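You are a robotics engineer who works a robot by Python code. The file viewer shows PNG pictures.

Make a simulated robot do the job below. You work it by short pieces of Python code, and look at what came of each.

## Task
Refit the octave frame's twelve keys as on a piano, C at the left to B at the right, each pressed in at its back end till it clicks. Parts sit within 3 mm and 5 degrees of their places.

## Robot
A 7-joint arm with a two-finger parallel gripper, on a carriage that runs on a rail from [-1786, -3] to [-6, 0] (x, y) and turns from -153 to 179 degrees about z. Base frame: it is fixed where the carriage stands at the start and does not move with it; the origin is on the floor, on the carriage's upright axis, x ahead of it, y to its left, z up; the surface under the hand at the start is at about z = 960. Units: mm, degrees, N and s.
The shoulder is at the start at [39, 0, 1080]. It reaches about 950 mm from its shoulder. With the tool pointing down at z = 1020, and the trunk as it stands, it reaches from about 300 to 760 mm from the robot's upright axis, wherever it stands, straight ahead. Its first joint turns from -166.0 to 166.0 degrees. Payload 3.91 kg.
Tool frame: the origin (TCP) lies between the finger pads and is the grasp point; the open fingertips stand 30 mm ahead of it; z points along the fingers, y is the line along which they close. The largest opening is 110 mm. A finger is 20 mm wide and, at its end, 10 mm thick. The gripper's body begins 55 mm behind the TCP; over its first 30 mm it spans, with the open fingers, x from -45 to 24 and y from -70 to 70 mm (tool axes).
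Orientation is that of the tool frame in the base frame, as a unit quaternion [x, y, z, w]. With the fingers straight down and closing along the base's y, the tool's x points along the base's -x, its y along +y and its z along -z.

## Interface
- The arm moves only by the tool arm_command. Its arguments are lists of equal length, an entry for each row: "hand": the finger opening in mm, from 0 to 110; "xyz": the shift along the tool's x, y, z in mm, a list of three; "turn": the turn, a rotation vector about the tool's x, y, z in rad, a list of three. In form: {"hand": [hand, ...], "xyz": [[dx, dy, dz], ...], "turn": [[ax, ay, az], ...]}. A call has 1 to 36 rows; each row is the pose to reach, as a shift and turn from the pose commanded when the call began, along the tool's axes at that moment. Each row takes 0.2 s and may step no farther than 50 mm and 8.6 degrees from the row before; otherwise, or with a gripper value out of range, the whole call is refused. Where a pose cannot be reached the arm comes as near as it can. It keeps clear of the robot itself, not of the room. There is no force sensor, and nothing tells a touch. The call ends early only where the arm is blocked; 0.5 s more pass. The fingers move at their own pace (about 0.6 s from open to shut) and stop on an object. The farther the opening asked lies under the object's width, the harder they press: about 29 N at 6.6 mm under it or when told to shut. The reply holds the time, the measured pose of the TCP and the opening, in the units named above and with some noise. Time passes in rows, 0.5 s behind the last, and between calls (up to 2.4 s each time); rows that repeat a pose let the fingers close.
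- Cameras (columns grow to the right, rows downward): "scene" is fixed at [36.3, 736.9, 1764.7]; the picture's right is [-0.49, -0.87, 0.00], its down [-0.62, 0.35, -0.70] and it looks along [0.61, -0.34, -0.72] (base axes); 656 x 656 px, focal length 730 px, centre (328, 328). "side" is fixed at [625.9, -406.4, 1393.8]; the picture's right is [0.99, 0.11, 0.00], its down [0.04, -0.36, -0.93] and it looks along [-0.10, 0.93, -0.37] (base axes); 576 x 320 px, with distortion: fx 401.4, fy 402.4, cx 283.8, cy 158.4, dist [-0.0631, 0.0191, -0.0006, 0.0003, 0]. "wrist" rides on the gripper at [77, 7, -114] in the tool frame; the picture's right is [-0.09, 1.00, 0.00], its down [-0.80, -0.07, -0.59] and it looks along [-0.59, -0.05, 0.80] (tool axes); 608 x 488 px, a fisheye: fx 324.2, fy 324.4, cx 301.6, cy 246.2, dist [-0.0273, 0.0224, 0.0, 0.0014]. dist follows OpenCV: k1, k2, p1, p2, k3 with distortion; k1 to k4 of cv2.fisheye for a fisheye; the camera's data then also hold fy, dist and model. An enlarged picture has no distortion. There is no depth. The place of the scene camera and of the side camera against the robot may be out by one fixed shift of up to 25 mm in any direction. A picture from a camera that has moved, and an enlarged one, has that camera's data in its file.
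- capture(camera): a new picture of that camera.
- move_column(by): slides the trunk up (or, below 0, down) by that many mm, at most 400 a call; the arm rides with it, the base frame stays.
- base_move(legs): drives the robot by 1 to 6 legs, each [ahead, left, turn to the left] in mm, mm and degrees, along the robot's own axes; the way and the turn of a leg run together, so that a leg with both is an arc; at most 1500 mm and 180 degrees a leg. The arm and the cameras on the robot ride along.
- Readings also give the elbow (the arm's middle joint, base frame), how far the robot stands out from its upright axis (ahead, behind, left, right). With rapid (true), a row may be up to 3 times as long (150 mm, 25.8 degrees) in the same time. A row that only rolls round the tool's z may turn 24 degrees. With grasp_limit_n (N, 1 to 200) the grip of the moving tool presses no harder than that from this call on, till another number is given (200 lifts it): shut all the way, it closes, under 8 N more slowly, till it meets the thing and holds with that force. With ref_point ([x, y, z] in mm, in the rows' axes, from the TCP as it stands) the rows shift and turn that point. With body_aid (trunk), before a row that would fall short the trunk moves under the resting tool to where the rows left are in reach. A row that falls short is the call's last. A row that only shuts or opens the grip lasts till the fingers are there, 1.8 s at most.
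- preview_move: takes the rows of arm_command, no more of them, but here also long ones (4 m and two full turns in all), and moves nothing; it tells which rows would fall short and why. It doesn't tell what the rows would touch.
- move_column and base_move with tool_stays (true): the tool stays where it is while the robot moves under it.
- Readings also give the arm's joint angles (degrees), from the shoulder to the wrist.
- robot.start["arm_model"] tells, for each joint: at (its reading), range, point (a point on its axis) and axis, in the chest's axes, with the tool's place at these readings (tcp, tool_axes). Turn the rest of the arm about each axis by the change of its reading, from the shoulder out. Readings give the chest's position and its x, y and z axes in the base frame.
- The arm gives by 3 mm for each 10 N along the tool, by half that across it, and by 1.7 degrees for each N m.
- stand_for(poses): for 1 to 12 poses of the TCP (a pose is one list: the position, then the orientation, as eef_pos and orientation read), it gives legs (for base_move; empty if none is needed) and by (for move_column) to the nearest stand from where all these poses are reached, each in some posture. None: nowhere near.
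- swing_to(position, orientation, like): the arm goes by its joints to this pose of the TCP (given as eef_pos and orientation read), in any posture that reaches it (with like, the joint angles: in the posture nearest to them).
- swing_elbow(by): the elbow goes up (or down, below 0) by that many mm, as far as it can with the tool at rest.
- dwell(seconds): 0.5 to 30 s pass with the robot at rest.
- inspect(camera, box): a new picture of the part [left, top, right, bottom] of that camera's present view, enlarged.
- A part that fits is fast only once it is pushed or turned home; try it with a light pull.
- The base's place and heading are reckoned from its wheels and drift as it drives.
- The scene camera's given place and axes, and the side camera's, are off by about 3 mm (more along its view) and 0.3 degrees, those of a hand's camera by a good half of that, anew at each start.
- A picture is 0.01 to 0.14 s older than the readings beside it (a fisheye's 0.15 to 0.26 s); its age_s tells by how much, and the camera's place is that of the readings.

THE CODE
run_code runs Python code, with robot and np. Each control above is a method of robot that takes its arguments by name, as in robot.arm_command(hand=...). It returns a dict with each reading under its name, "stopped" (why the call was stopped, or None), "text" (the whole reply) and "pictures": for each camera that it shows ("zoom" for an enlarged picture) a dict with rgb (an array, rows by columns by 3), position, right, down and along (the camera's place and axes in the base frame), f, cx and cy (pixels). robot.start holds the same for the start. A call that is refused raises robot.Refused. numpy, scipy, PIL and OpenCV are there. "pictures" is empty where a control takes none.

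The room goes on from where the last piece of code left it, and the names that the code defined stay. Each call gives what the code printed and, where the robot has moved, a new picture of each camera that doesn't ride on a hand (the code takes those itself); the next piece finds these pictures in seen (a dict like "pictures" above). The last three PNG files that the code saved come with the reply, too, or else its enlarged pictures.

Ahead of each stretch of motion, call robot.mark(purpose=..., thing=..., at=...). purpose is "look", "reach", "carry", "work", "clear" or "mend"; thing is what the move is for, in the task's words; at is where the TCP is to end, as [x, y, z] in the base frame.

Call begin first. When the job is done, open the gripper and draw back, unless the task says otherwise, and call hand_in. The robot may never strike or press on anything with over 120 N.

Request:
begin()

```text
The code runs in /workdir/runs/start0.
time_s: 0.0
eef_pos: [429.6, 237.9, 1278.3]
orientation: [0.0, 1.0, 0.0, 0.0]
width: 110.0
joint angles: [-28.9, 9.1, 2.9, 81.6, -0.4, 89.3, 31.7]
elbow: [124.8, 49.3, 1449.1]
trunk travel left (down, up): [-525.0, 65.0]
robot x, y, heading: [-2.8, -1.1, -0.1]
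stands out: [485.0, 1995.0, 308.0, 209.0]
chest position: [-1.2, -0.4, 1080.8]
chest axes: [[1.0, 0.0, 0.0], [0.0, 1.0, 0.0], [0.0, 0.0, 1.0]]
at 0 s; pictures: scene, side
```

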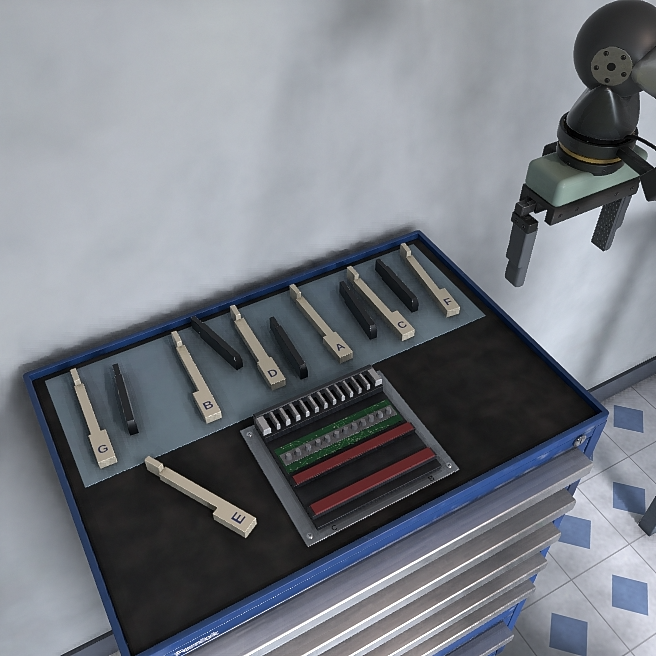

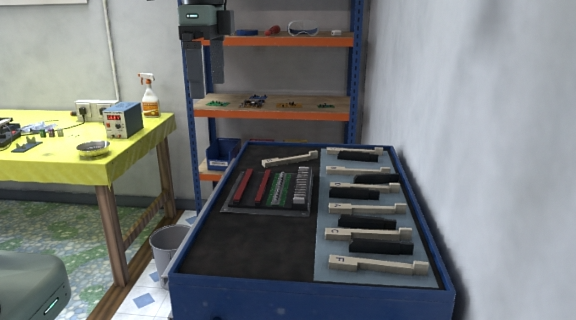

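```python
import json
print({k:(v if k not in('pictures',) else list(v)) for k,v in robot.start.items()})
for k,p in robot.start['pictures'].items(): print(k,{a:b for a,b in p.items() if a!='rgb'})
from PIL import Image
r=robot.inspect(camera='scene',box=[230,350,470,560])
print({a:b for a,b in r['pictures']['zoom'].items() if a!='rgb'}, r['pictures']['zoom']['rgb'].shape)
r=robot.inspect(camera='side',box=[210,140,340,230])
r=robot.capture(camera='wrist')
Image.fromarray(r['pictures']['wrist']['rgb']).save('w0.png')
print({a:b for a,b in r['pictures']['wrist'].items() if a!='rgb'})
```

```text
{'stopped': None, 'text': 'time_s: 0.0\neef_pos: [429.6, 237.9, 1278.3]\norientation: [0.0, 1.0, 0.0, 0.0]\nwidth: 110.0\njoint angles: [-28.9, 9.1, 2.9, 81.6, -0.4, 89.3, 31.7]\nelbow: [124.8, 49.3, 1449.1]\ntrunk travel left (down, up): [-525.0, 65.0]\nrobot x, y, heading: [-2.8, -1.1, -0.1]\nstands out: [485.0, 1995.0, 308.0, 209.0]\nchest position: [-1.2, -0.4, 1080.8]\nchest axes: [[1.0, 0.0, 0.0], [0.0, 1.0, 0.0], [0.0, 0.0, 1.0]]', 'time_s': 0.0, 'eef_pos': [429.6, 237.9, 1278.3], 'orientation': [0.0, 1.0, 0.0, 0.0], 'width': 110.0, 'joint angles': [-28.9, 9.1, 2.9, 81.6, -0.4, 89.3, 31.7], 'elbow': [124.8, 49.3, 1449.1], 'trunk travel left (down, up)': [-525.0, 65.0], 'robot x, y, heading': [-2.8, -1.1, -0.1], 'stands out': [485.0, 1995.0, 308.0, 209.0], 'chest position': [-1.2, -0.4, 1080.8], 'chest axes': [[1.0, 0.0, 0.0], [0.0, 1.0, 0.0], [0.0, 0.0, 1.0]], 'pictures': ['scene', 'wrist', 'side'], 'arm_model': {'at': [-28.91, 9.15, 2.85, 81.56, -0.45, 89.3, 31.73], 'range': [[-164.0, 164.0], [-84.0, 118.0], [-147.0, 147.0], [2.0, 147.0], [-164.0, 164.0], [-115.0, 115.0], [-172.0, 172.0]], 'point': [[40.0, 0.0, -160.0], [40.0, 0.0, 0.0], [55.9, 8.8, 112.6], [124.6, 48.9,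 369.2], [223.1, 109.4, 405.6], [431.3, 238.2, 402.6], [431.3, 238.2, 332.6]], 'axis': [[0.0, 0.0, -1.0], [-0.4834, 0.8754, 0.0], [0.1391, 0.0768, 0.9873], [-0.5258, 0.8506, 0.0079], [0.8505, 0.5259, -0.0122], [-0.5259, 0.8506, 0.0001], [0.0, 0.0001, -1.0]], 'slides': [False, False, False, False, False, False, False], 'tcp': [431.3, 238.2, 197.6], 'tool_axes': [[-1.0, 0.0, 0.0], [0.0, 1.0, 0.0001], [0.0, 0.0001, -1.0]]}}
scene {'position': array([  36.3,  736.9, 1764.7]), 'right': array([-0.4898, -0.8718,  0.    ]), 'down': array([-0.6236,  0.3504, -0.6988]), 'along': array([ 0.6092, -0.3423, -0.7153]), 'f': 730.0, 'cx': 328.0, 'cy': 328.0, 'age_s': 0.051}
wrist {'position': array([ 354. ,  245.9, 1392.3]), 'right': array([ 0.0876,  0.9961, -0.0015]), 'down': array([ 0.8008, -0.0695,  0.5949]), 'along': array([ 0.5925, -0.0533, -0.8038]), 'f': 324.2, 'cx': 301.6, 'cy': 246.2, 'fy': 324.4, 'dist': array([-0.0273,  0.0224,  0.    ,  0.0014]), 'model': 'fisheye', 'age_s': 0.235}
side {'position': array([ 625.9, -406.4, 1393.8]), 'right': array([0.9945, 0.1051, 0.    ]), 'down': array([ 0.0385, -0.364 , -0.9306]), 'along': array([-0.0978,  0.9254, -0.3661]), 'f': 401.4, 'cx': 283.8, 'cy': 158.4, 'fy': 402.4, 'dist': array([-0.0631,  0.0191, -0.0006,  0.0003,  0.    ]), 'model': 'radial', 'age_s': 0.025}
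{'position': array([  36.3,  736.9, 1764.7]), 'right': array([-0.4898, -0.8718,  0.    ]), 'down': array([-0.6236,  0.3504, -0.6988]), 'along': array([ 0.6092, -0.3423, -0.7153]), 'f': 1995.2, 'cx': 267.9, 'cy': -19.1, 'age_s': 0.051} (656, 656, 3)
{'position': array([ 354. ,  245.9, 1392.3]), 'right': array([ 0.0876,  0.9961, -0.0015]), 'down': array([ 0.8008, -0.0695,  0.5949]), 'along': array([ 0.5925, -0.0533, -0.8038]), 'f': 324.2, 'cx': 301.6, 'cy': 246.2, 'fy': 324.4, 'dist': array([-0.0273,  0.0224,  0.    ,  0.0014]), 'model': 'fisheye', 'age_s': 0.235}
at 0 s; pictures: w0.png
```

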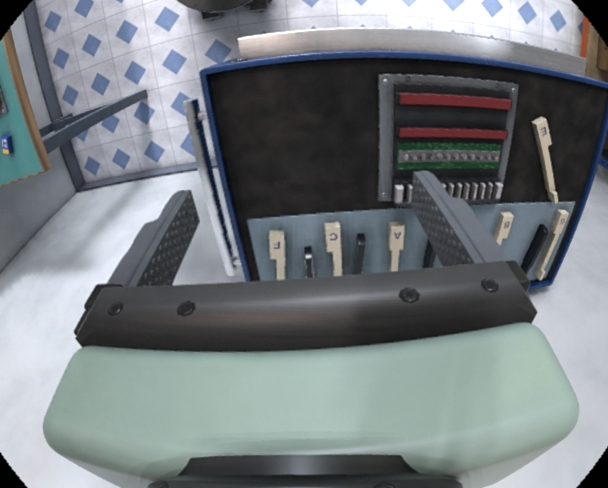

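```python
def zoom(cam,box,name):
    r=robot.inspect(camera=cam,box=box)
    p=r['pictures']['zoom']
    Image.fromarray(p['rgb']).save(name+'.png')
    return p
Z={}
Z['s_frame']=zoom('scene',[230,340,470,580],'s_frame')
Z['s_back']=zoom('scene',[245,350,400,505],'s_back')
Z['d_frame']=zoom('side',[215,140,325,225],'d_frame')
```

```text
at 0 s; pictures: s_frame.png, s_back.png, d_frame.png
```

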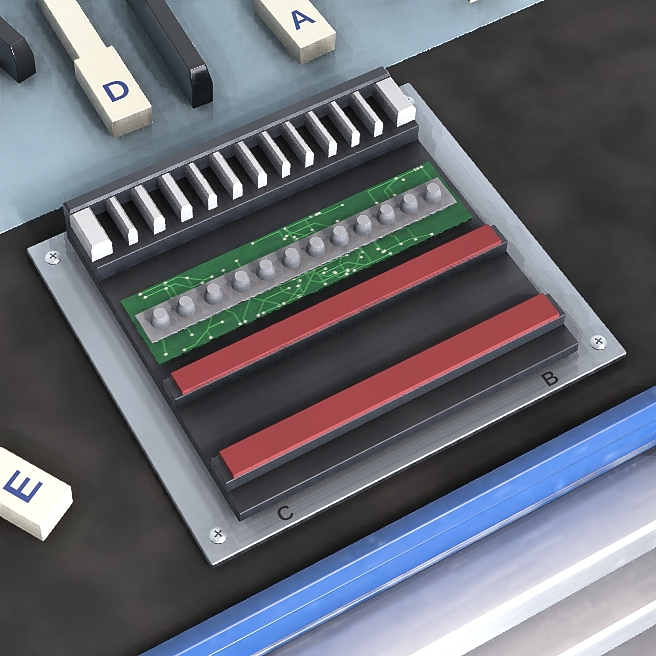

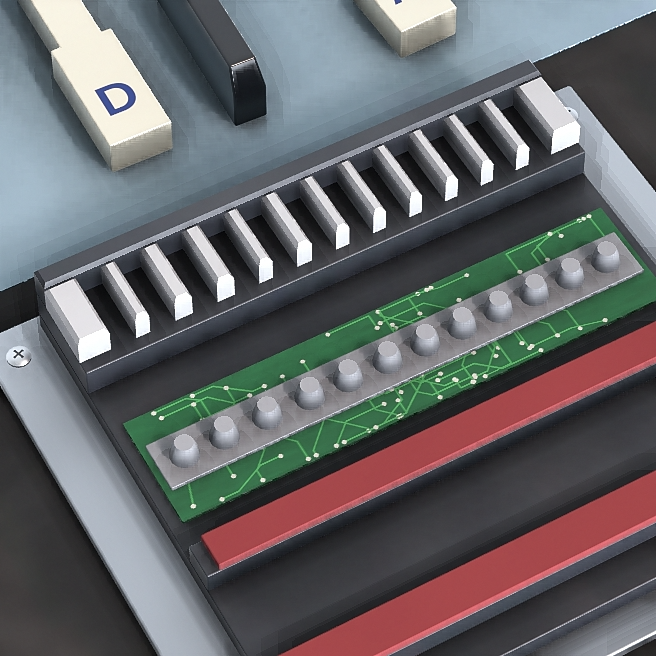

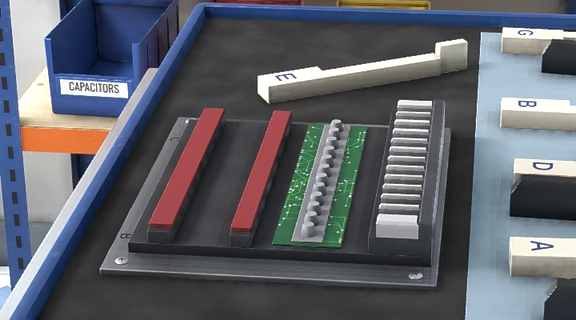

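```python
Z['s_k1']=zoom('scene',[50,310,280,540],'s_k1')
Z['s_k2']=zoom('scene',[270,210,480,420],'s_k2')
Z['d_k1']=zoom('side',[310,200,445,285],'d_k1')
```

```text
at 0 s; pictures: s_k1.png, s_k2.png, d_k1.png
```

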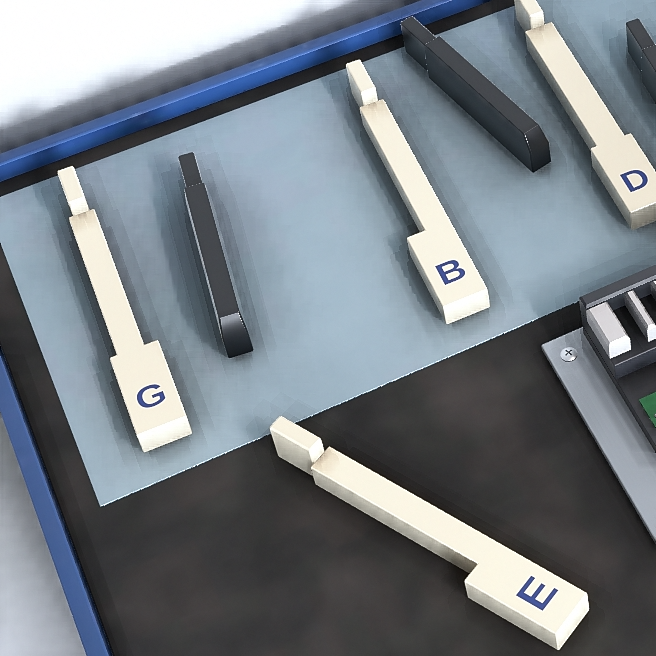

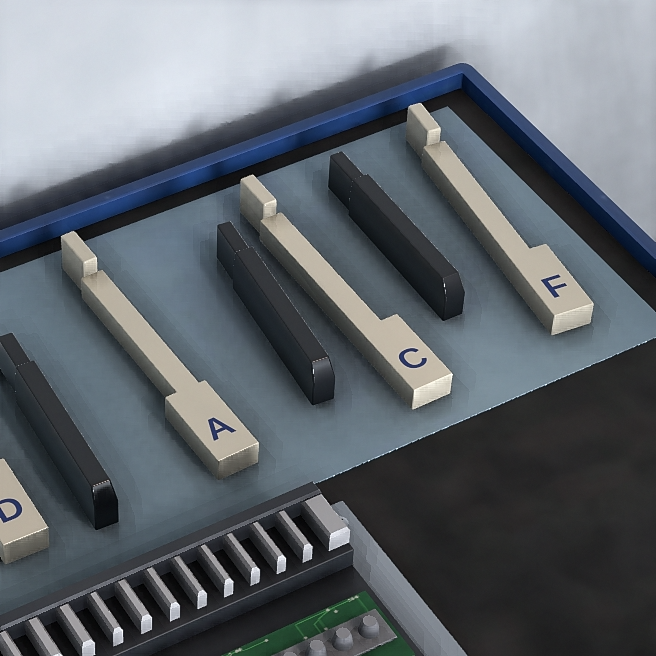

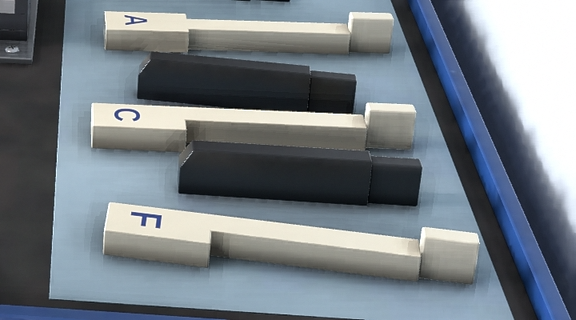

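```python
Z['w_frame']=zoom('wrist',[365,55,535,225],'w_frame')
Z['w_k']=zoom('wrist',[240,190,420,300],'w_k')
Z['d_k2']=zoom('side',[305,135,420,215],'d_k2')
for k in ['w_frame','w_k','d_k2']: print(k,{a:b for a,b in Z[k].items() if a!='rgb'},Z[k]['rgb'].shape)
```

```text
w_frame {'position': array([ 354. ,  245.9, 1392.3]), 'right': array([ 0.0876,  0.9961, -0.0015]), 'down': array([ 0.8008, -0.0695,  0.5949]), 'along': array([ 0.5925, -0.0533, -0.8038]), 'f': 713.6, 'cx': -141.7, 'cy': 634.4, 'age_s': 0.235} (608, 608, 3)
w_k {'position': array([ 354. ,  245.9, 1392.3]), 'right': array([ 0.0876,  0.9961, -0.0015]), 'down': array([ 0.8008, -0.0695,  0.5949]), 'along': array([ 0.5925, -0.0533, -0.8038]), 'f': 1042.8, 'cx': 202.9, 'cy': 308.0, 'age_s': 0.235} (608, 608, 3)
d_k2 {'position': array([ 625.9, -406.4, 1393.8]), 'right': array([0.9945, 0.1051, 0.    ]), 'down': array([ 0.0385, -0.364 , -0.9306]), 'along': array([-0.0978,  0.9254, -0.3661]), 'f': 1596.6, 'cx': -27.4, 'cy': 93.3, 'age_s': 0.025} (320, 576, 3)
at 0 s; pictures: w_frame.png, w_k.png, d_k2.png
```

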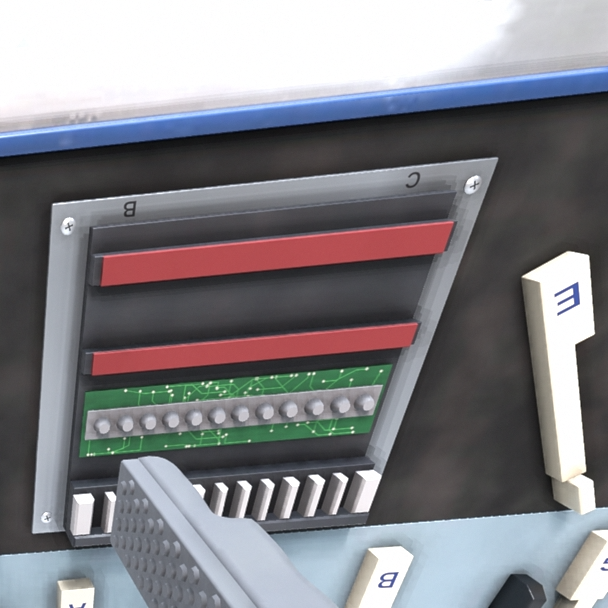

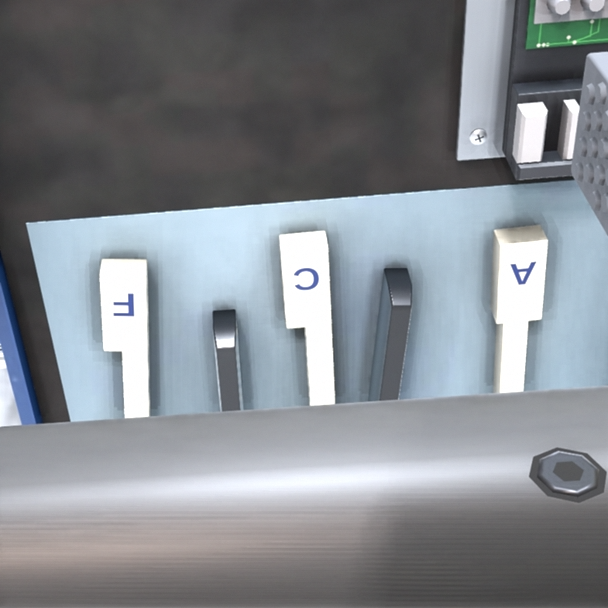

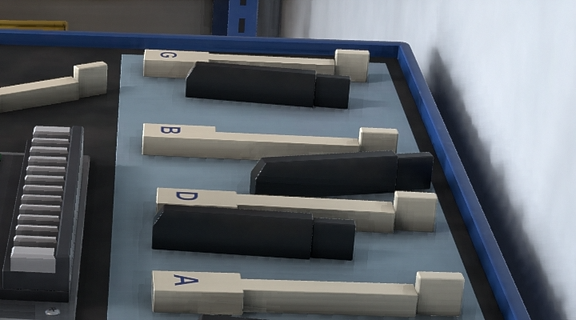

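```python
import cv2
def ray(p,u,v):
    if p.get('model')=='fisheye':
        K=np.array([[p['f'],0,p['cx']],[0,p['fy'],p['cy']],[0,0,1]])
        x,y=cv2.fisheye.undistortPoints(np.array([[[u,v]]],float),K,np.array(p['dist'],float))[0,0]
    elif p.get('model')=='radial':
        K=np.array([[p['f'],0,p['cx']],[0,p['fy'],p['cy']],[0,0,1]])
        x,y=cv2.undistortPoints(np.array([[[u,v]]],float),K,np.array(p['dist'],float))[0,0]
    else:
        x=(u-p['cx'])/p['f']; y=(v-p['cy'])/p['f']
    d=x*np.array(p['right'])+y*np.array(p['down'])+np.array(p['along'])
    return np.array(p['position'],float), d/np.linalg.norm(d)
def onz(p,u,v,z):
    o,d=ray(p,u,v); return o+d*(z-o[2])/d[2]
def proj(p,P):
    P=np.atleast_2d(np.array(P,float))-np.array(p['position'])
    X=np.stack([P@p['right'],P@p['down'],P@p['along']],-1)
    x=X[...,0]/X[...,2]; y=X[...,1]/X[...,2]
    if p.get('model')=='fisheye':
        r=np.hypot(x,y); th=np.arctan(r); k=p['dist']
        td=th*(1+k[0]*th**2+k[1]*th**4+k[2]*th**6+k[3]*th**8); s=td/np.maximum(r,1e-9)
        return np.stack([p['f']*x*s+p['cx'],p['fy']*y*s+p['cy']],-1)
    if p.get('model')=='radial':
        k=p['dist']; r2=x*x+y*y; s=1+k[0]*r2+k[1]*r2**2+k[4]*r2**3
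        xd=x*s+2*k[2]*x*y+k[3]*(r2+2*x*x); yd=y*s+k[2]*(r2+2*y*y)+2*k[3]*x*y
        return np.stack([p['f']*xd+p['cx'],p['fy']*yd+p['cy']],-1)
    return np.stack([p['f']*x+p['cx'],p['f']*y+p['cy']],-1)
def tri(rays):
    A=np.zeros((3,3)); b=np.zeros(3)
    for o,d in rays:
        M=np.eye(3)-np.outer(d,d); A+=M; b+=M@o
    P=np.linalg.solve(A,b)
    return P,[float(np.linalg.norm(np.cross(P-o,d))) for o,d in rays]
def mosaic(cam,box,tw,th,F):
    # virtual pinhole picture with focal F
    tiles=[]
    l,t,r_,b=box
    nx=int(np.ceil((r_-l)/(tw-8))); ny=int(np.ceil((b-t)/(th-8)))
    for j in range(ny):
        for i in range(nx):
            x0=l+i*(tw-8); y0=t+j*(th-8)
            tiles.append(robot.inspect(camera=cam,box=[x0,y0,x0+tw,y0+th])['pictures']['zoom'])
    xs=[];ys=[]
    for p in tiles:
        h,w=p['rgb'].shape[:2]
        xs+=[(0-p['cx'])/p['f'],(w-p['cx'])/p['f']]; ys+=[(0-p['cy'])/p['f'],(h-p['cy'])/p['f']]
    cx=-min(xs)*F; cy=-min(ys)*F; W=int((max(xs)-min(xs))*F); H=int((max(ys)-min(ys))*F)
    out=np.zeros((H,W,3),np.uint8)
    for p in tiles:
        s=F/p['f']; M=np.array([[s,0,cx-s*p['cx']],[0,s,cy-s*p['cy']]])
        im=cv2.warpAffine(p['rgb'],M,(W,H),flags=cv2.INTER_CUBIC)
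        m=np.zeros(p['rgb'].shape[:2],np.uint8); m[3:-3,3:-3]=255
        m=cv2.warpAffine(m,M,(W,H))>250
        out[m]=im[m]
    q={k:tiles[0][k] for k in ['position','right','down','along']}
    q.update(f=F,cx=cx,cy=cy,rgb=out); return q
MS=mosaic('scene',[50,225,480,555],110,110,730*6)
MD=mosaic('side',[210,138,440,280],96,54,402*6)
print(MS['rgb'].shape,MD['rgb'].shape)
Image.fromarray(MS['rgb']).save('MS.png'); Image.fromarray(MD['rgb']).save('MD.png')
```

```text
Traceback (most recent call last):
  File "code5", line 58, in <module>
    MD=mosaic('side',[210,138,440,280],96,54,402*6)
  File "code5", line 42, in mosaic
    tiles.append(robot.inspect(camera=cam,box=[x0,y0,x0+tw,y0+th])['pictures']['zoom'])
                 ~~~~~~~~~~~~~^^^^^^^^^^^^^^^^^^^^^^^^^^^^^^^^^^^^
Refused: 330 is not a number from 0 to 320
at 0 s; pictures: 040_zoom.png, 041_zoom.png, 042_zoom.png
```

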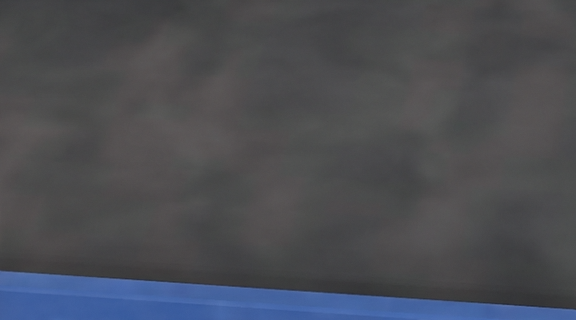

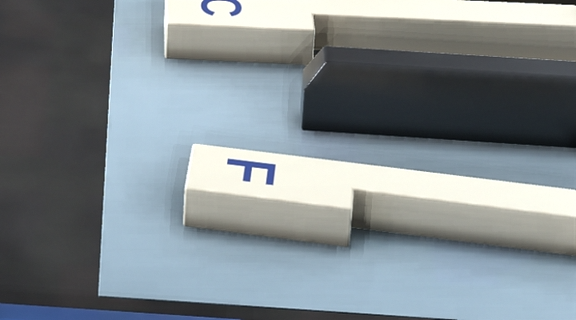

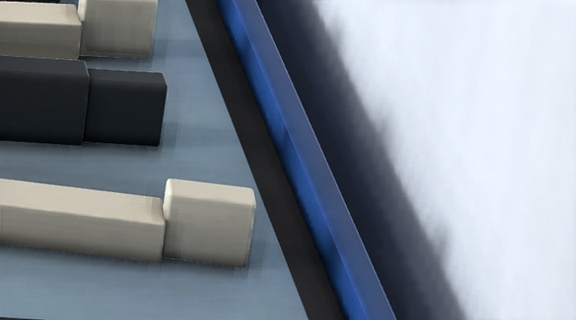

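```python
MD=mosaic('side',[210,138,440,274],96,54,402*6)
print(MS['rgb'].shape,MD['rgb'].shape)
Image.fromarray(MS['rgb']).save('MS.png'); Image.fromarray(MD['rgb']).save('MD.png')
```

```text
(2496, 3108, 3) (892, 1672, 3)
at 0 s; pictures: MD.png
```

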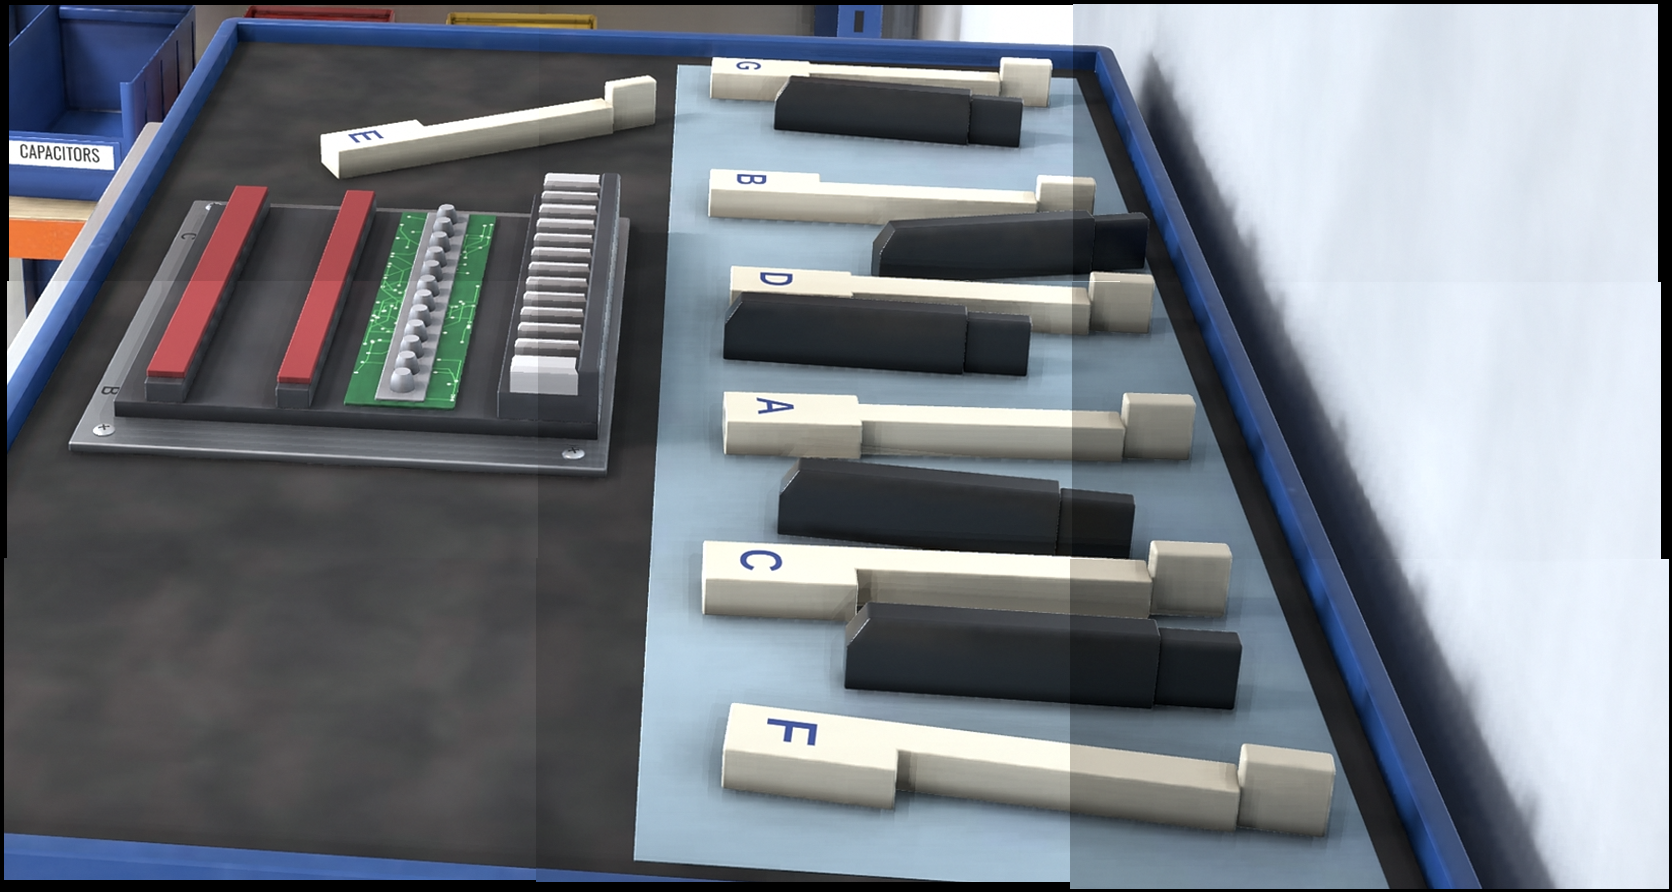

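```python
def crop(p,box,name,s=1,grid=None):
    l,t,r,b=box
    im=p['rgb'][t:b,l:r]
    im=cv2.resize(im,None,fx=s,fy=s,interpolation=cv2.INTER_CUBIC)
    if grid:
        im=im.copy()
        for x in range((l//grid+1)*grid,r,grid):
            X=int((x-l+.5)*s-.5); cv2.line(im,(X,0),(X,8),(255,255,0),1); cv2.putText(im,str(x),(X+2,20),0,.4,(255,255,0),1)
        for y in range((t//grid+1)*grid,b,grid):
            Y=int((y-t+.5)*s-.5); cv2.line(im,(0,Y),(8,Y),(255,255,0),1); cv2.putText(im,str(y),(10,Y+4),0,.4,(255,255,0),1)
    Image.fromarray(im).save(name+'.png')
crop(MS,[1100,800,2500,2000],'c1')
print({a:b for a,b in MS.items() if a!='rgb'},{a:b for a,b in MD.items() if a!='rgb'})
```

```text
{'position': array([  36.3,  736.9, 1764.7]), 'right': array([-0.4898, -0.8718,  0.    ]), 'down': array([-0.6236,  0.3504, -0.6988]), 'along': array([ 0.6092, -0.3423, -0.7153]), 'f': 4380, 'cx': 1668.106680143343, 'cy': 618.0818708076818} {'position': array([ 625.9, -406.4, 1393.8]), 'right': array([0.9945, 0.1051, 0.    ]), 'down': array([ 0.0385, -0.364 , -0.9306]), 'along': array([-0.0978,  0.9254, -0.3661]), 'f': 2412, 'cx': 452.69992325402916, 'cy': 123.79776622047915}
at 0 s; pictures: c1.png
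```

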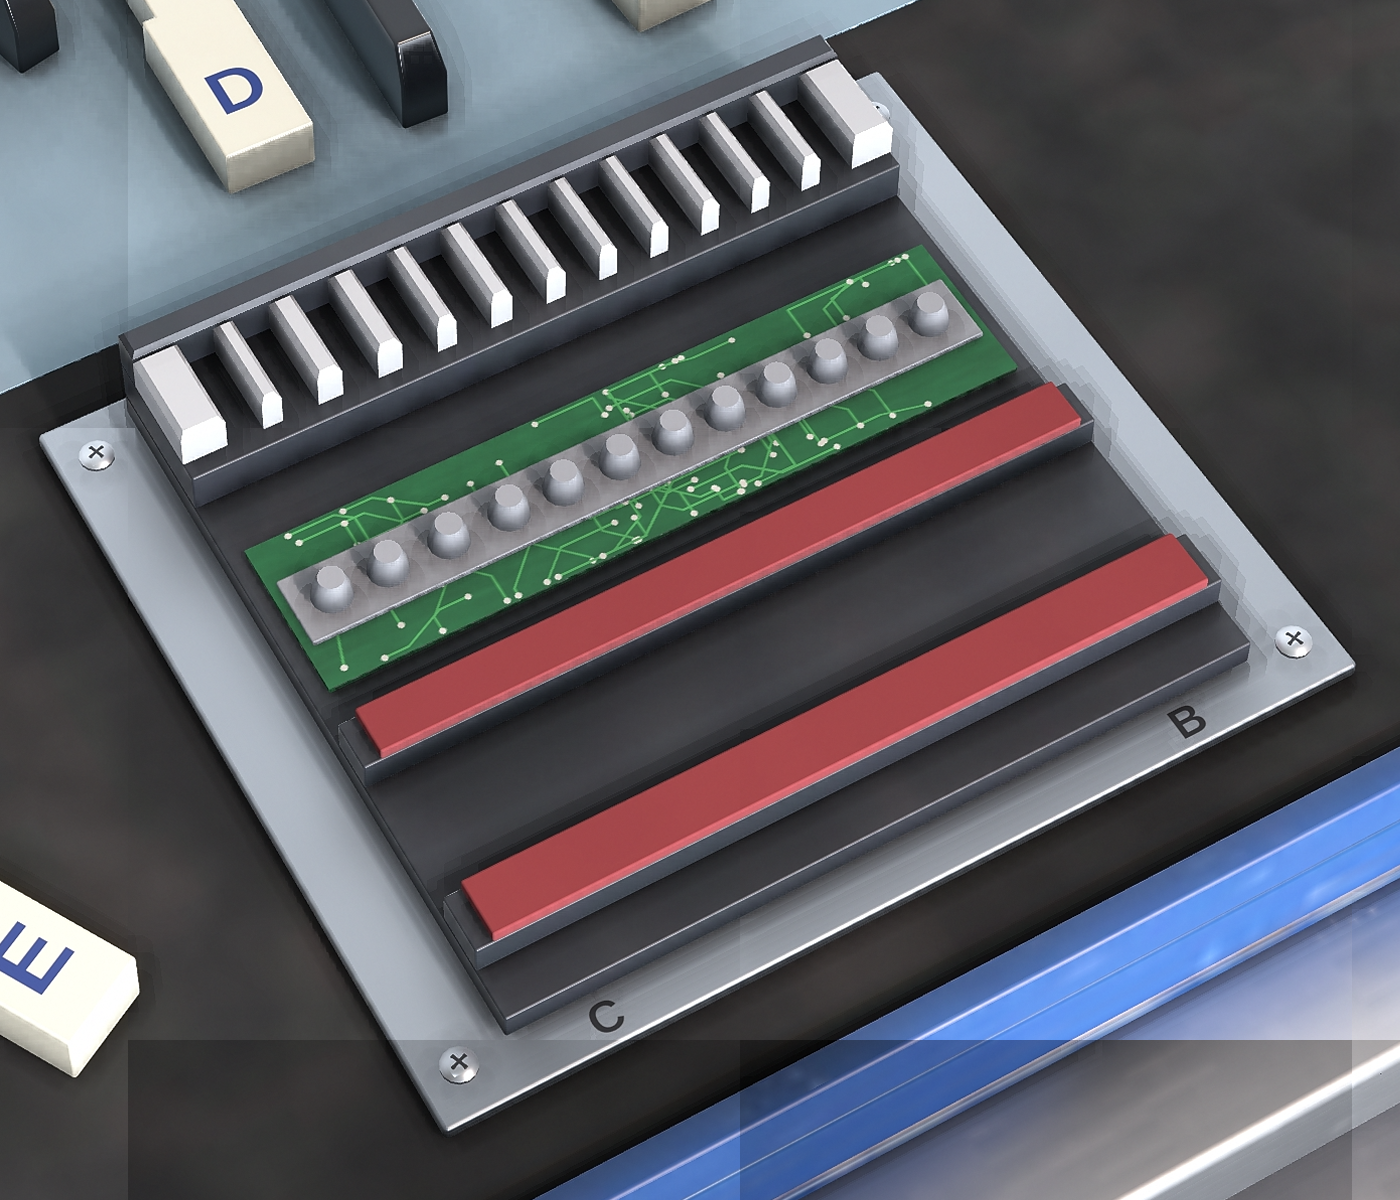

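```python
np.set_printoptions(precision=2,suppress=True,linewidth=150)
def S(u,v): return ray(MS,u+1100,v+800)
def D(u,v): return ray(MD,u,v)
def W(u,v): return ray(Z['w_frame'],u,v)
pts={'scFR':((1294,638),(104,428),(68,226)),
'scFL':((459,1062),(210,206),(474,185)),
'plFR':((1355,663),(70,444),(52,203)),
'plFL':((446,1129),(194,201),(498,157)),
'plBR':((877,72),(606,469),(33,532)),
'felt1_FR':((1207,580),(147,371),(101,257)),
'felt1_BR':((1172,533),(184,372),(101,286)),
'felt1_FL':((494,936),(236,186),(454,222)),
'felt1_BL':((462,880),(267,187),(445,251)),
'felt2_FR':((1080,421),(278,377),(93,352)),
'felt2_FL':((381,753),(346,191),(418,322)),
'pcb_FR':((1017,368),(344,403),(85,391)),
'pcb_BR':((921,244),(453,407),(78,458)),
'domeB':((930,304),(402,372),(102,428)),
'domeC':((329,578),(447,208),(369,404)),
}
for k,(s,d,w) in pts.items():
    P,e=tri([S(*s),D(*d)]); o,dd=W(*w)
    Q=o+dd*((P-o)@dd)
    print(k,P,np.round(e,2),'wrist miss',Q-P, 'on z',o+dd*(P[2]-o[2])/dd[2]-P)
```

```text
scFR [420.51 343.47 974.34] [0.02 0.02] wrist miss [-8.1   4.39 -0.06] on z [-8.11  4.37  0.  ]
scFL [419.47 545.51 974.64] [0.95 0.95] wrist miss [-7.48  1.34 -0.07] on z [-7.49  1.28  0.  ]
plFR [410.13 334.72 972.04] [0.01 0.01] wrist miss [-8.42  4.72  0.09] on z [-8.41  4.74  0.  ]
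plFL [409.82 554.21 972.54] [0.26 0.26] wrist miss [-8.6   1.02 -0.22] on z [-8.62  0.86  0.  ]
plBR [601.03 335.14 972.8 ] [0.43 0.43] wrist miss [-9.48  6.21 -3.92] on z [-11.68   5.33   0.  ]
felt1_FR [433.58 358.79 990.15] [0.03 0.03] wrist miss [-8.04  3.08 -0.54] on z [-8.14  2.92  0.  ]
felt1_BR [447.1  358.59 990.5 ] [0.16 0.16] wrist miss [-8.12  4.65 -0.36] on z [-8.2   4.55  0.  ]
felt1_FL [433.41 530.64 990.55] [0.08 0.08] wrist miss [-8.43  1.66 -0.31] on z [-8.48  1.44  0.  ]
felt1_BL [447.13 530.28 990.94] [0.11 0.11] wrist miss [-9.46  2.39 -0.27] on z [-9.52  2.2   0.  ]
felt2_FR [481.44 358.99 990.11] [0.21 0.21] wrist miss [-9.25  4.1  -1.52] on z [-9.69  3.66  0.  ]
felt2_FL [481.25 530.64 990.48] [0.17 0.17] wrist miss [-9.72  2.19 -1.27] on z [-10.09   1.29   0.  ]
pcb_FR [505.48 358.65 981.12] [0.11 0.11] wrist miss [-9.14  4.85 -1.77] on z [-9.74  4.35  0.  ]
pcb_BR [545.16 358.61 981.81] [0. 0.] wrist miss [-8.25  4.7  -2.32] on z [-9.28  4.04  0.  ]
domeB [525.21 369.6  989.06] [0.17 0.17] wrist miss [-8.88  3.82 -2.35] on z [-9.82  3.08  0.  ]
domeC [525.59 520.03 989.11] [0.01 0.01] wrist miss [-10.37   3.08  -2.02] on z [-11.18   1.7    0.  ]
at 0 s; pictures: none, as the robot has not moved
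```

```python
Z['s_f']=zoom('scene',[490,160,640,310],'s_f')
Z['d_f']=zoom('side',[130,20,270,98],'d_f')
Z['s_f2']=zoom('scene',[475,190,585,300],'s_f2')
for k in ['s_f','d_f']:
    print(k,proj(Z[k],[[429.6+a,237.9+b,1248.3] for b in(55,-55) for a in (-10,10)]))
```

```text
s_f [[134.52 592.  ]
 [ 80.36 542.36]
 [480.76 443.52]
 [423.89 398.45]]
d_f [[334.96 277.8 ]
 [378.69 278.75]
 [256.56 335.21]
 [307.25 336.51]]
at 0 s; pictures: s_f.png, d_f.png, s_f2.png
```

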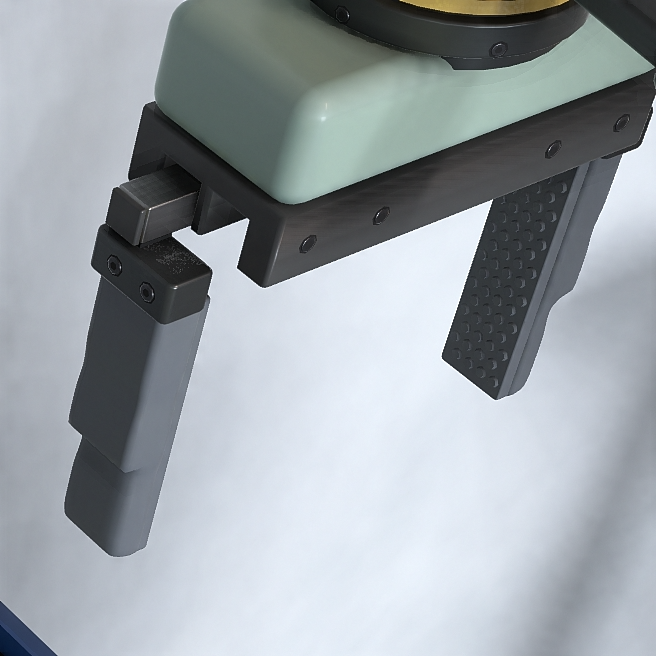

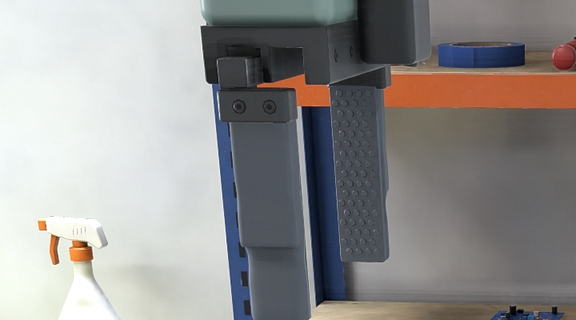

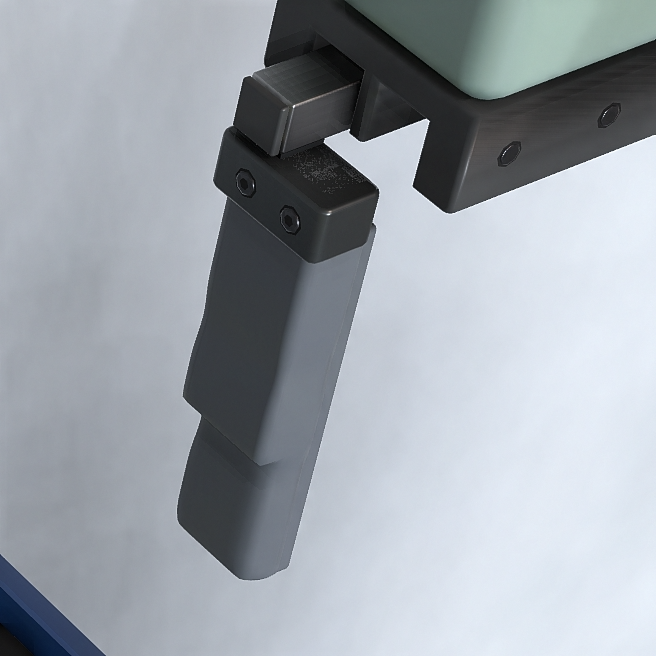

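```python
from scipy.optimize import least_squares
obs=[(Z['s_f'],(497,400),[419.6,182.9,1248.3]),(Z['s_f'],(442,357),[439.6,182.9,1248.3]),
(Z['d_f'],(342,261),[419.6,292.9,1248.3]),(Z['d_f'],(387,262),[439.6,292.9,1248.3])]
def res(s):
    r=[]
    for p,uv,P in obs:
        o,d=ray(p,*uv); r+=list(np.cross(np.array(P)-(o+s),d))
    return r
a=least_squares(res,[0,0,0]); print(a.x,a.fun)
PP={k:tri([S(*s),D(*d)])[0] for k,(s,d,w) in pts.items()}
def res2(s):
    r=[]
    for k,(s_,d_,w) in pts.items():
        o,d=W(*w); r+=list(np.cross(PP[k]+s-o,d))
    return r
a=least_squares(res2,[0,0,0]); print(a.x,np.std(a.fun))
# table height: mat corners
for s,d in [((85*6-328*6+1668.1+2.5,0),None)]: pass
crop(MS,[0,400,1400,2000],'c2')
crop(MS,[1000,0,2700,1050],'c3')
```

```text
[-4.82  6.46 -8.43] [ 0.06  0.44 -0.43  0.02  0.86 -0.93  0.38 -0.03 -0.72  0.36 -0.11 -1.01]
[-7.5   5.95 -6.46] 0.45102161791908724
at 0 s; pictures: c2.png, c3.png
```

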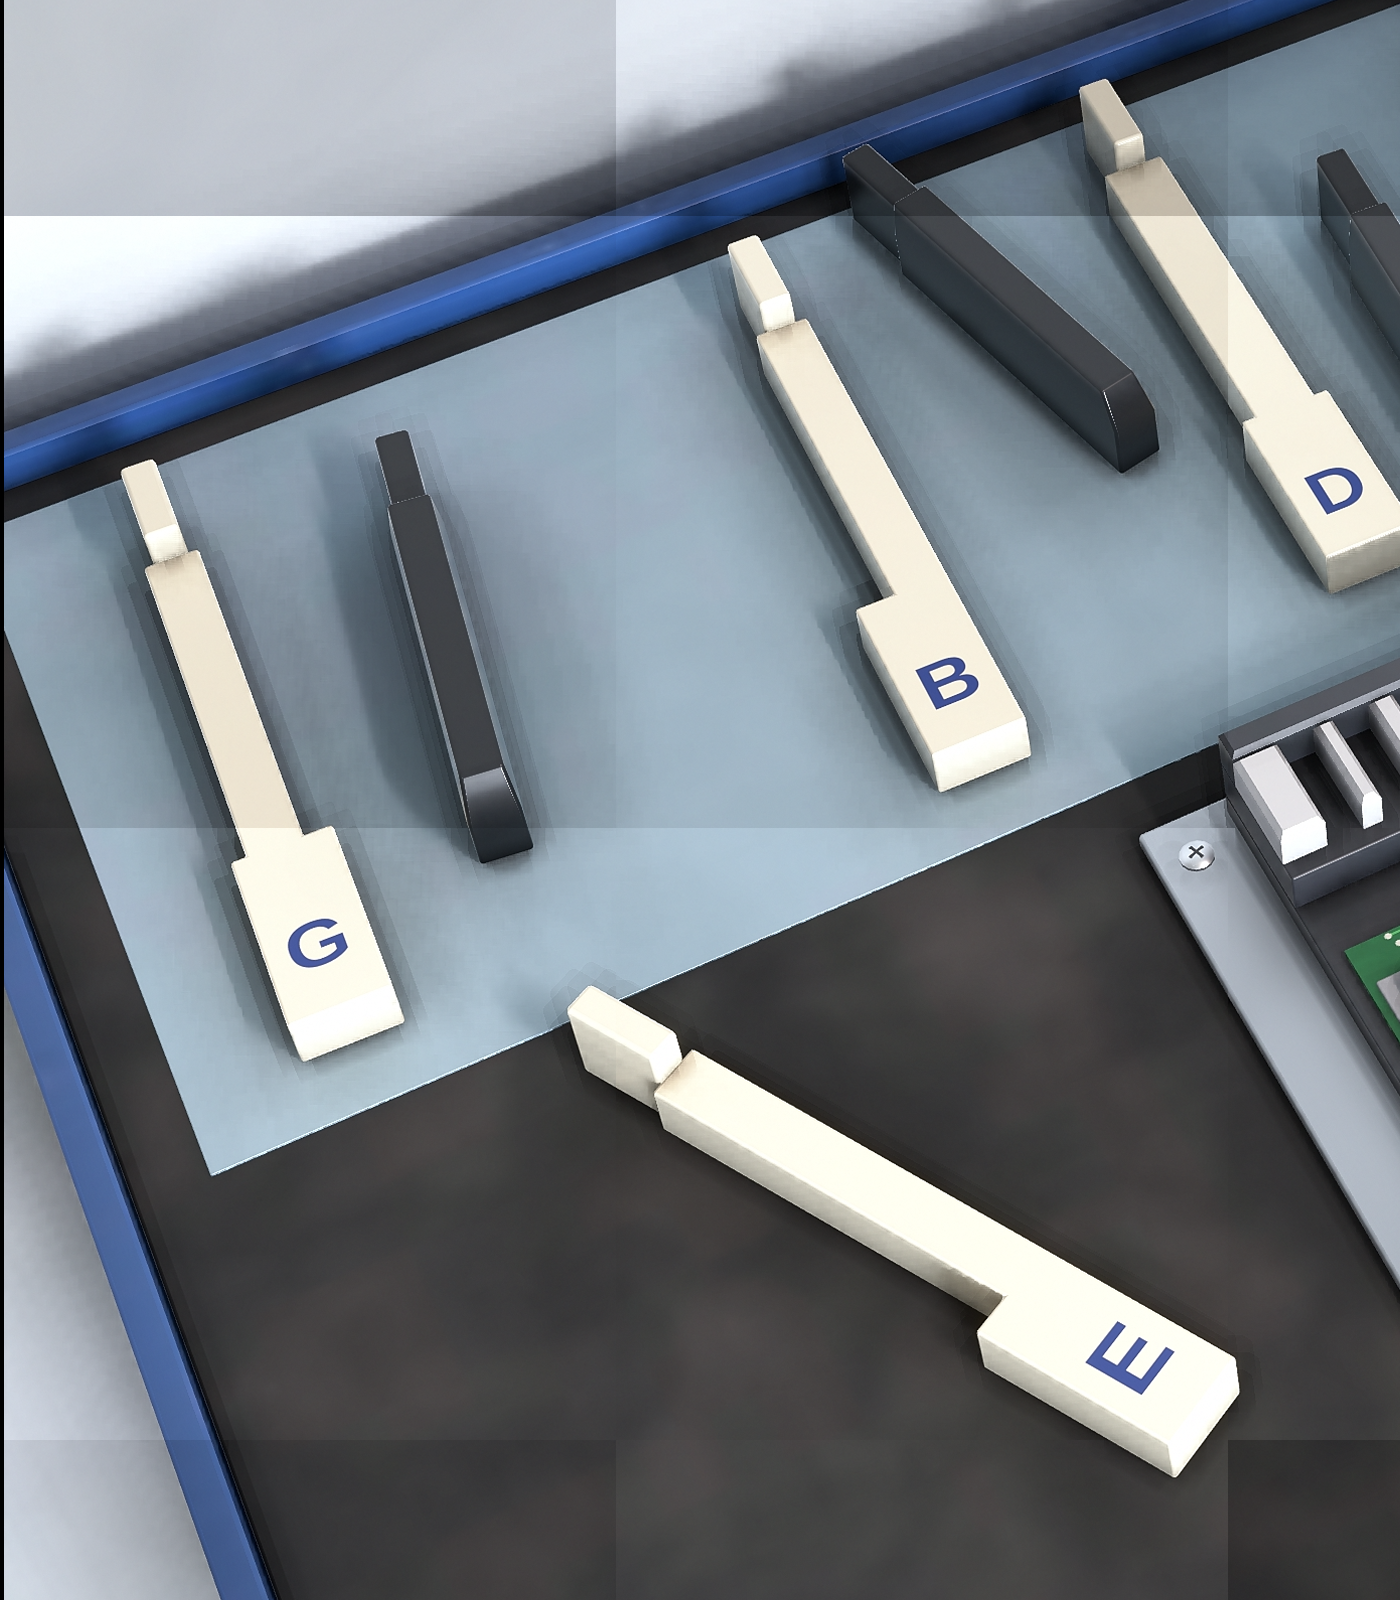

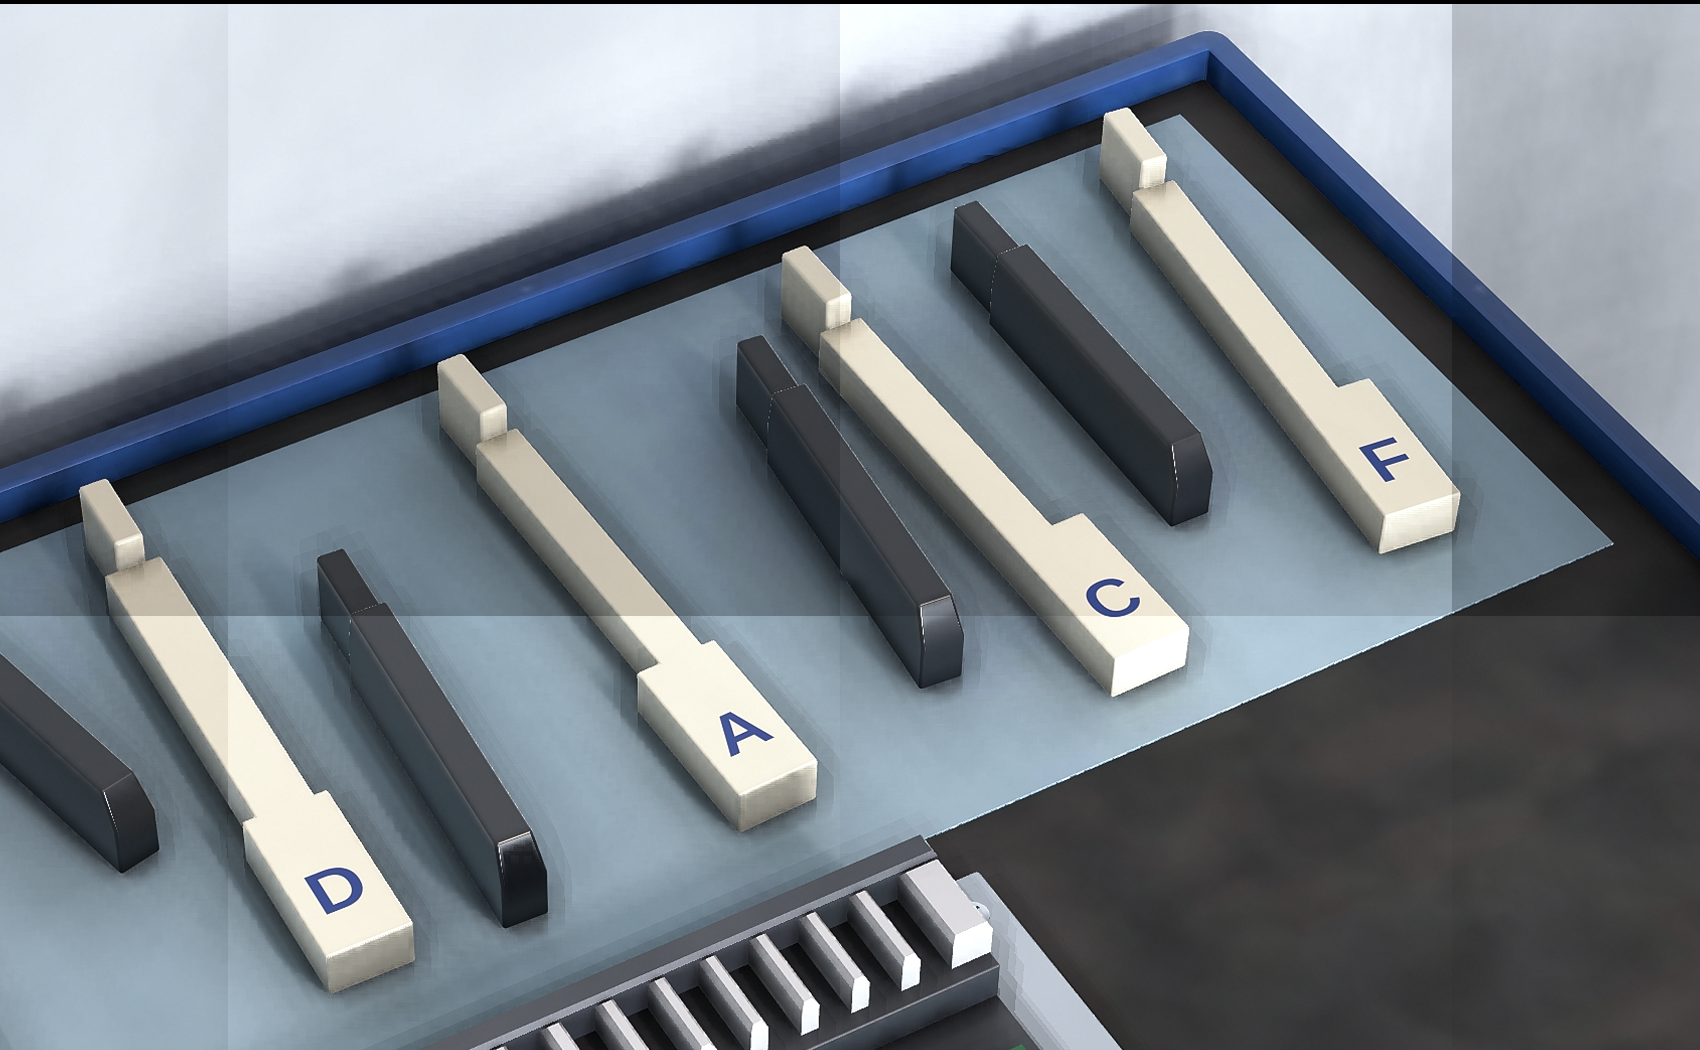

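```python
def S3(u,v): return ray(MS,u+1000,v)
def S2(u,v): return ray(MS,u,v+400)
for k,s,d in [('F front top R',S3(1460,491),D(724,748)),('F front top L',S3(1383,515),D(731,704)),('F front bot R',S3(1454,528),D(722,788)),
 ('F head back R',S3(1370,379),D(897,767)),('F head inner',S3(1337,386),D(898,750)),('F tab top back R',S3(1129,108),D(1334,768)),('F tab top back L',S3(1104,112),D(1334,755)),
 ('F tab top front R',S3(1166,156),D(1240,760)),('F stem back R',S3(1173,182),D(1238,792)),
 ('mat FR',S3(1613,544),D(635,859)),('mat FL',S2(212,1175),D(678,66)),
 ('k5 front bot R',S3(1208,511),D(845,688)),('k5 front mid R',S3(1212,470),D(846,648)),('k5 top front R',S3(1199,433),D(869,616)),('k5 top front L',S3(1172,443),D(872,603)),('k5 top back R',S3(1025,246),D(1157,629)),('k5 tab back R',S3(976,201),D(1241,642)),
 ('comb R top front',S(890,122),D(511,368)),('comb R bot front',S(890,153),D(510,391)),('comb R top back',S(838,60),D(577,369)),
 ('base front top R',S(898,165),D(499,392)),('base front bot R',S(898,196),D(498,416)),('wall top back R',S(824,36),D(603,372)),
 ('deck FR top',S(1249,643),D(116,401)),
 ]:
    P,e=tri([s,d]); print(k,P,np.round(e,2))
crop(MD,[480,160,660,450],'c1',4,20)
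crop(MS,[1200,1050,1560,1330],'c2',4,20)
crop(MS,[1700,810,2060,1090],'c3',4,20)
```

```text
F front top R [642.04 163.51 983.42] [0.12 0.12]
F front top L [644.38 185.66 983.03] [0.26 0.26]
F front bot R [642.02 163.31 970.04] [0.13 0.13]
F head back R [688.91 158.76 983.61] [0.96 0.96]
F head inner [690.37 167.74 983.28] [0.27 0.27]
F tab top back R [805.09 158.34 992.62] [0.83 0.83]
F tab top back L [806.95 165.18 992.24] [0.5 0.5]
F tab top front R [781.71 160.97 992.21] [0.2 0.2]
F stem back R [781.23 158.53 983.01] [0.48 0.48]
mat FR [618.27 130.49 969.24] [0.59 0.59]
mat FL [618.76 758.95 969.41] [0.07 0.07]
k5 front bot R [678.55 215.36 970.21] [0.33 0.33]
k5 front mid R [678.39 215.39 984.6 ] [0.14 0.14]
k5 top front R [684.06 217.15 994.58] [0.56 0.56]
k5 top front L [685.16 224.89 994.04] [0.85 0.85]
k5 top back R [767.36 217.09 995.51] [1.01 1.01]
k5 tab back R [791.82 216.92 992.95] [0.84 0.84]
comb R top front [ 566.3   354.72 1000.67] [0.09 0.09]
comb R bot front [565.59 354.95 991.1 ] [0.39 0.39]
comb R top back [ 588.96  355.26 1000.78] [0.71 0.71]
base front top R [561.82 354.99 990.57] [0.21 0.21]
base front bot R [561.17 355.1  980.62] [0.61 0.61]
wall top back R [ 597.76  354.02 1000.4 ] [1.24 1.24]
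deck FR top [422.12 354.98 979.14] [0.31 0.31]
at 0 s; pictures: c1.png, c2.png, c3.png
```

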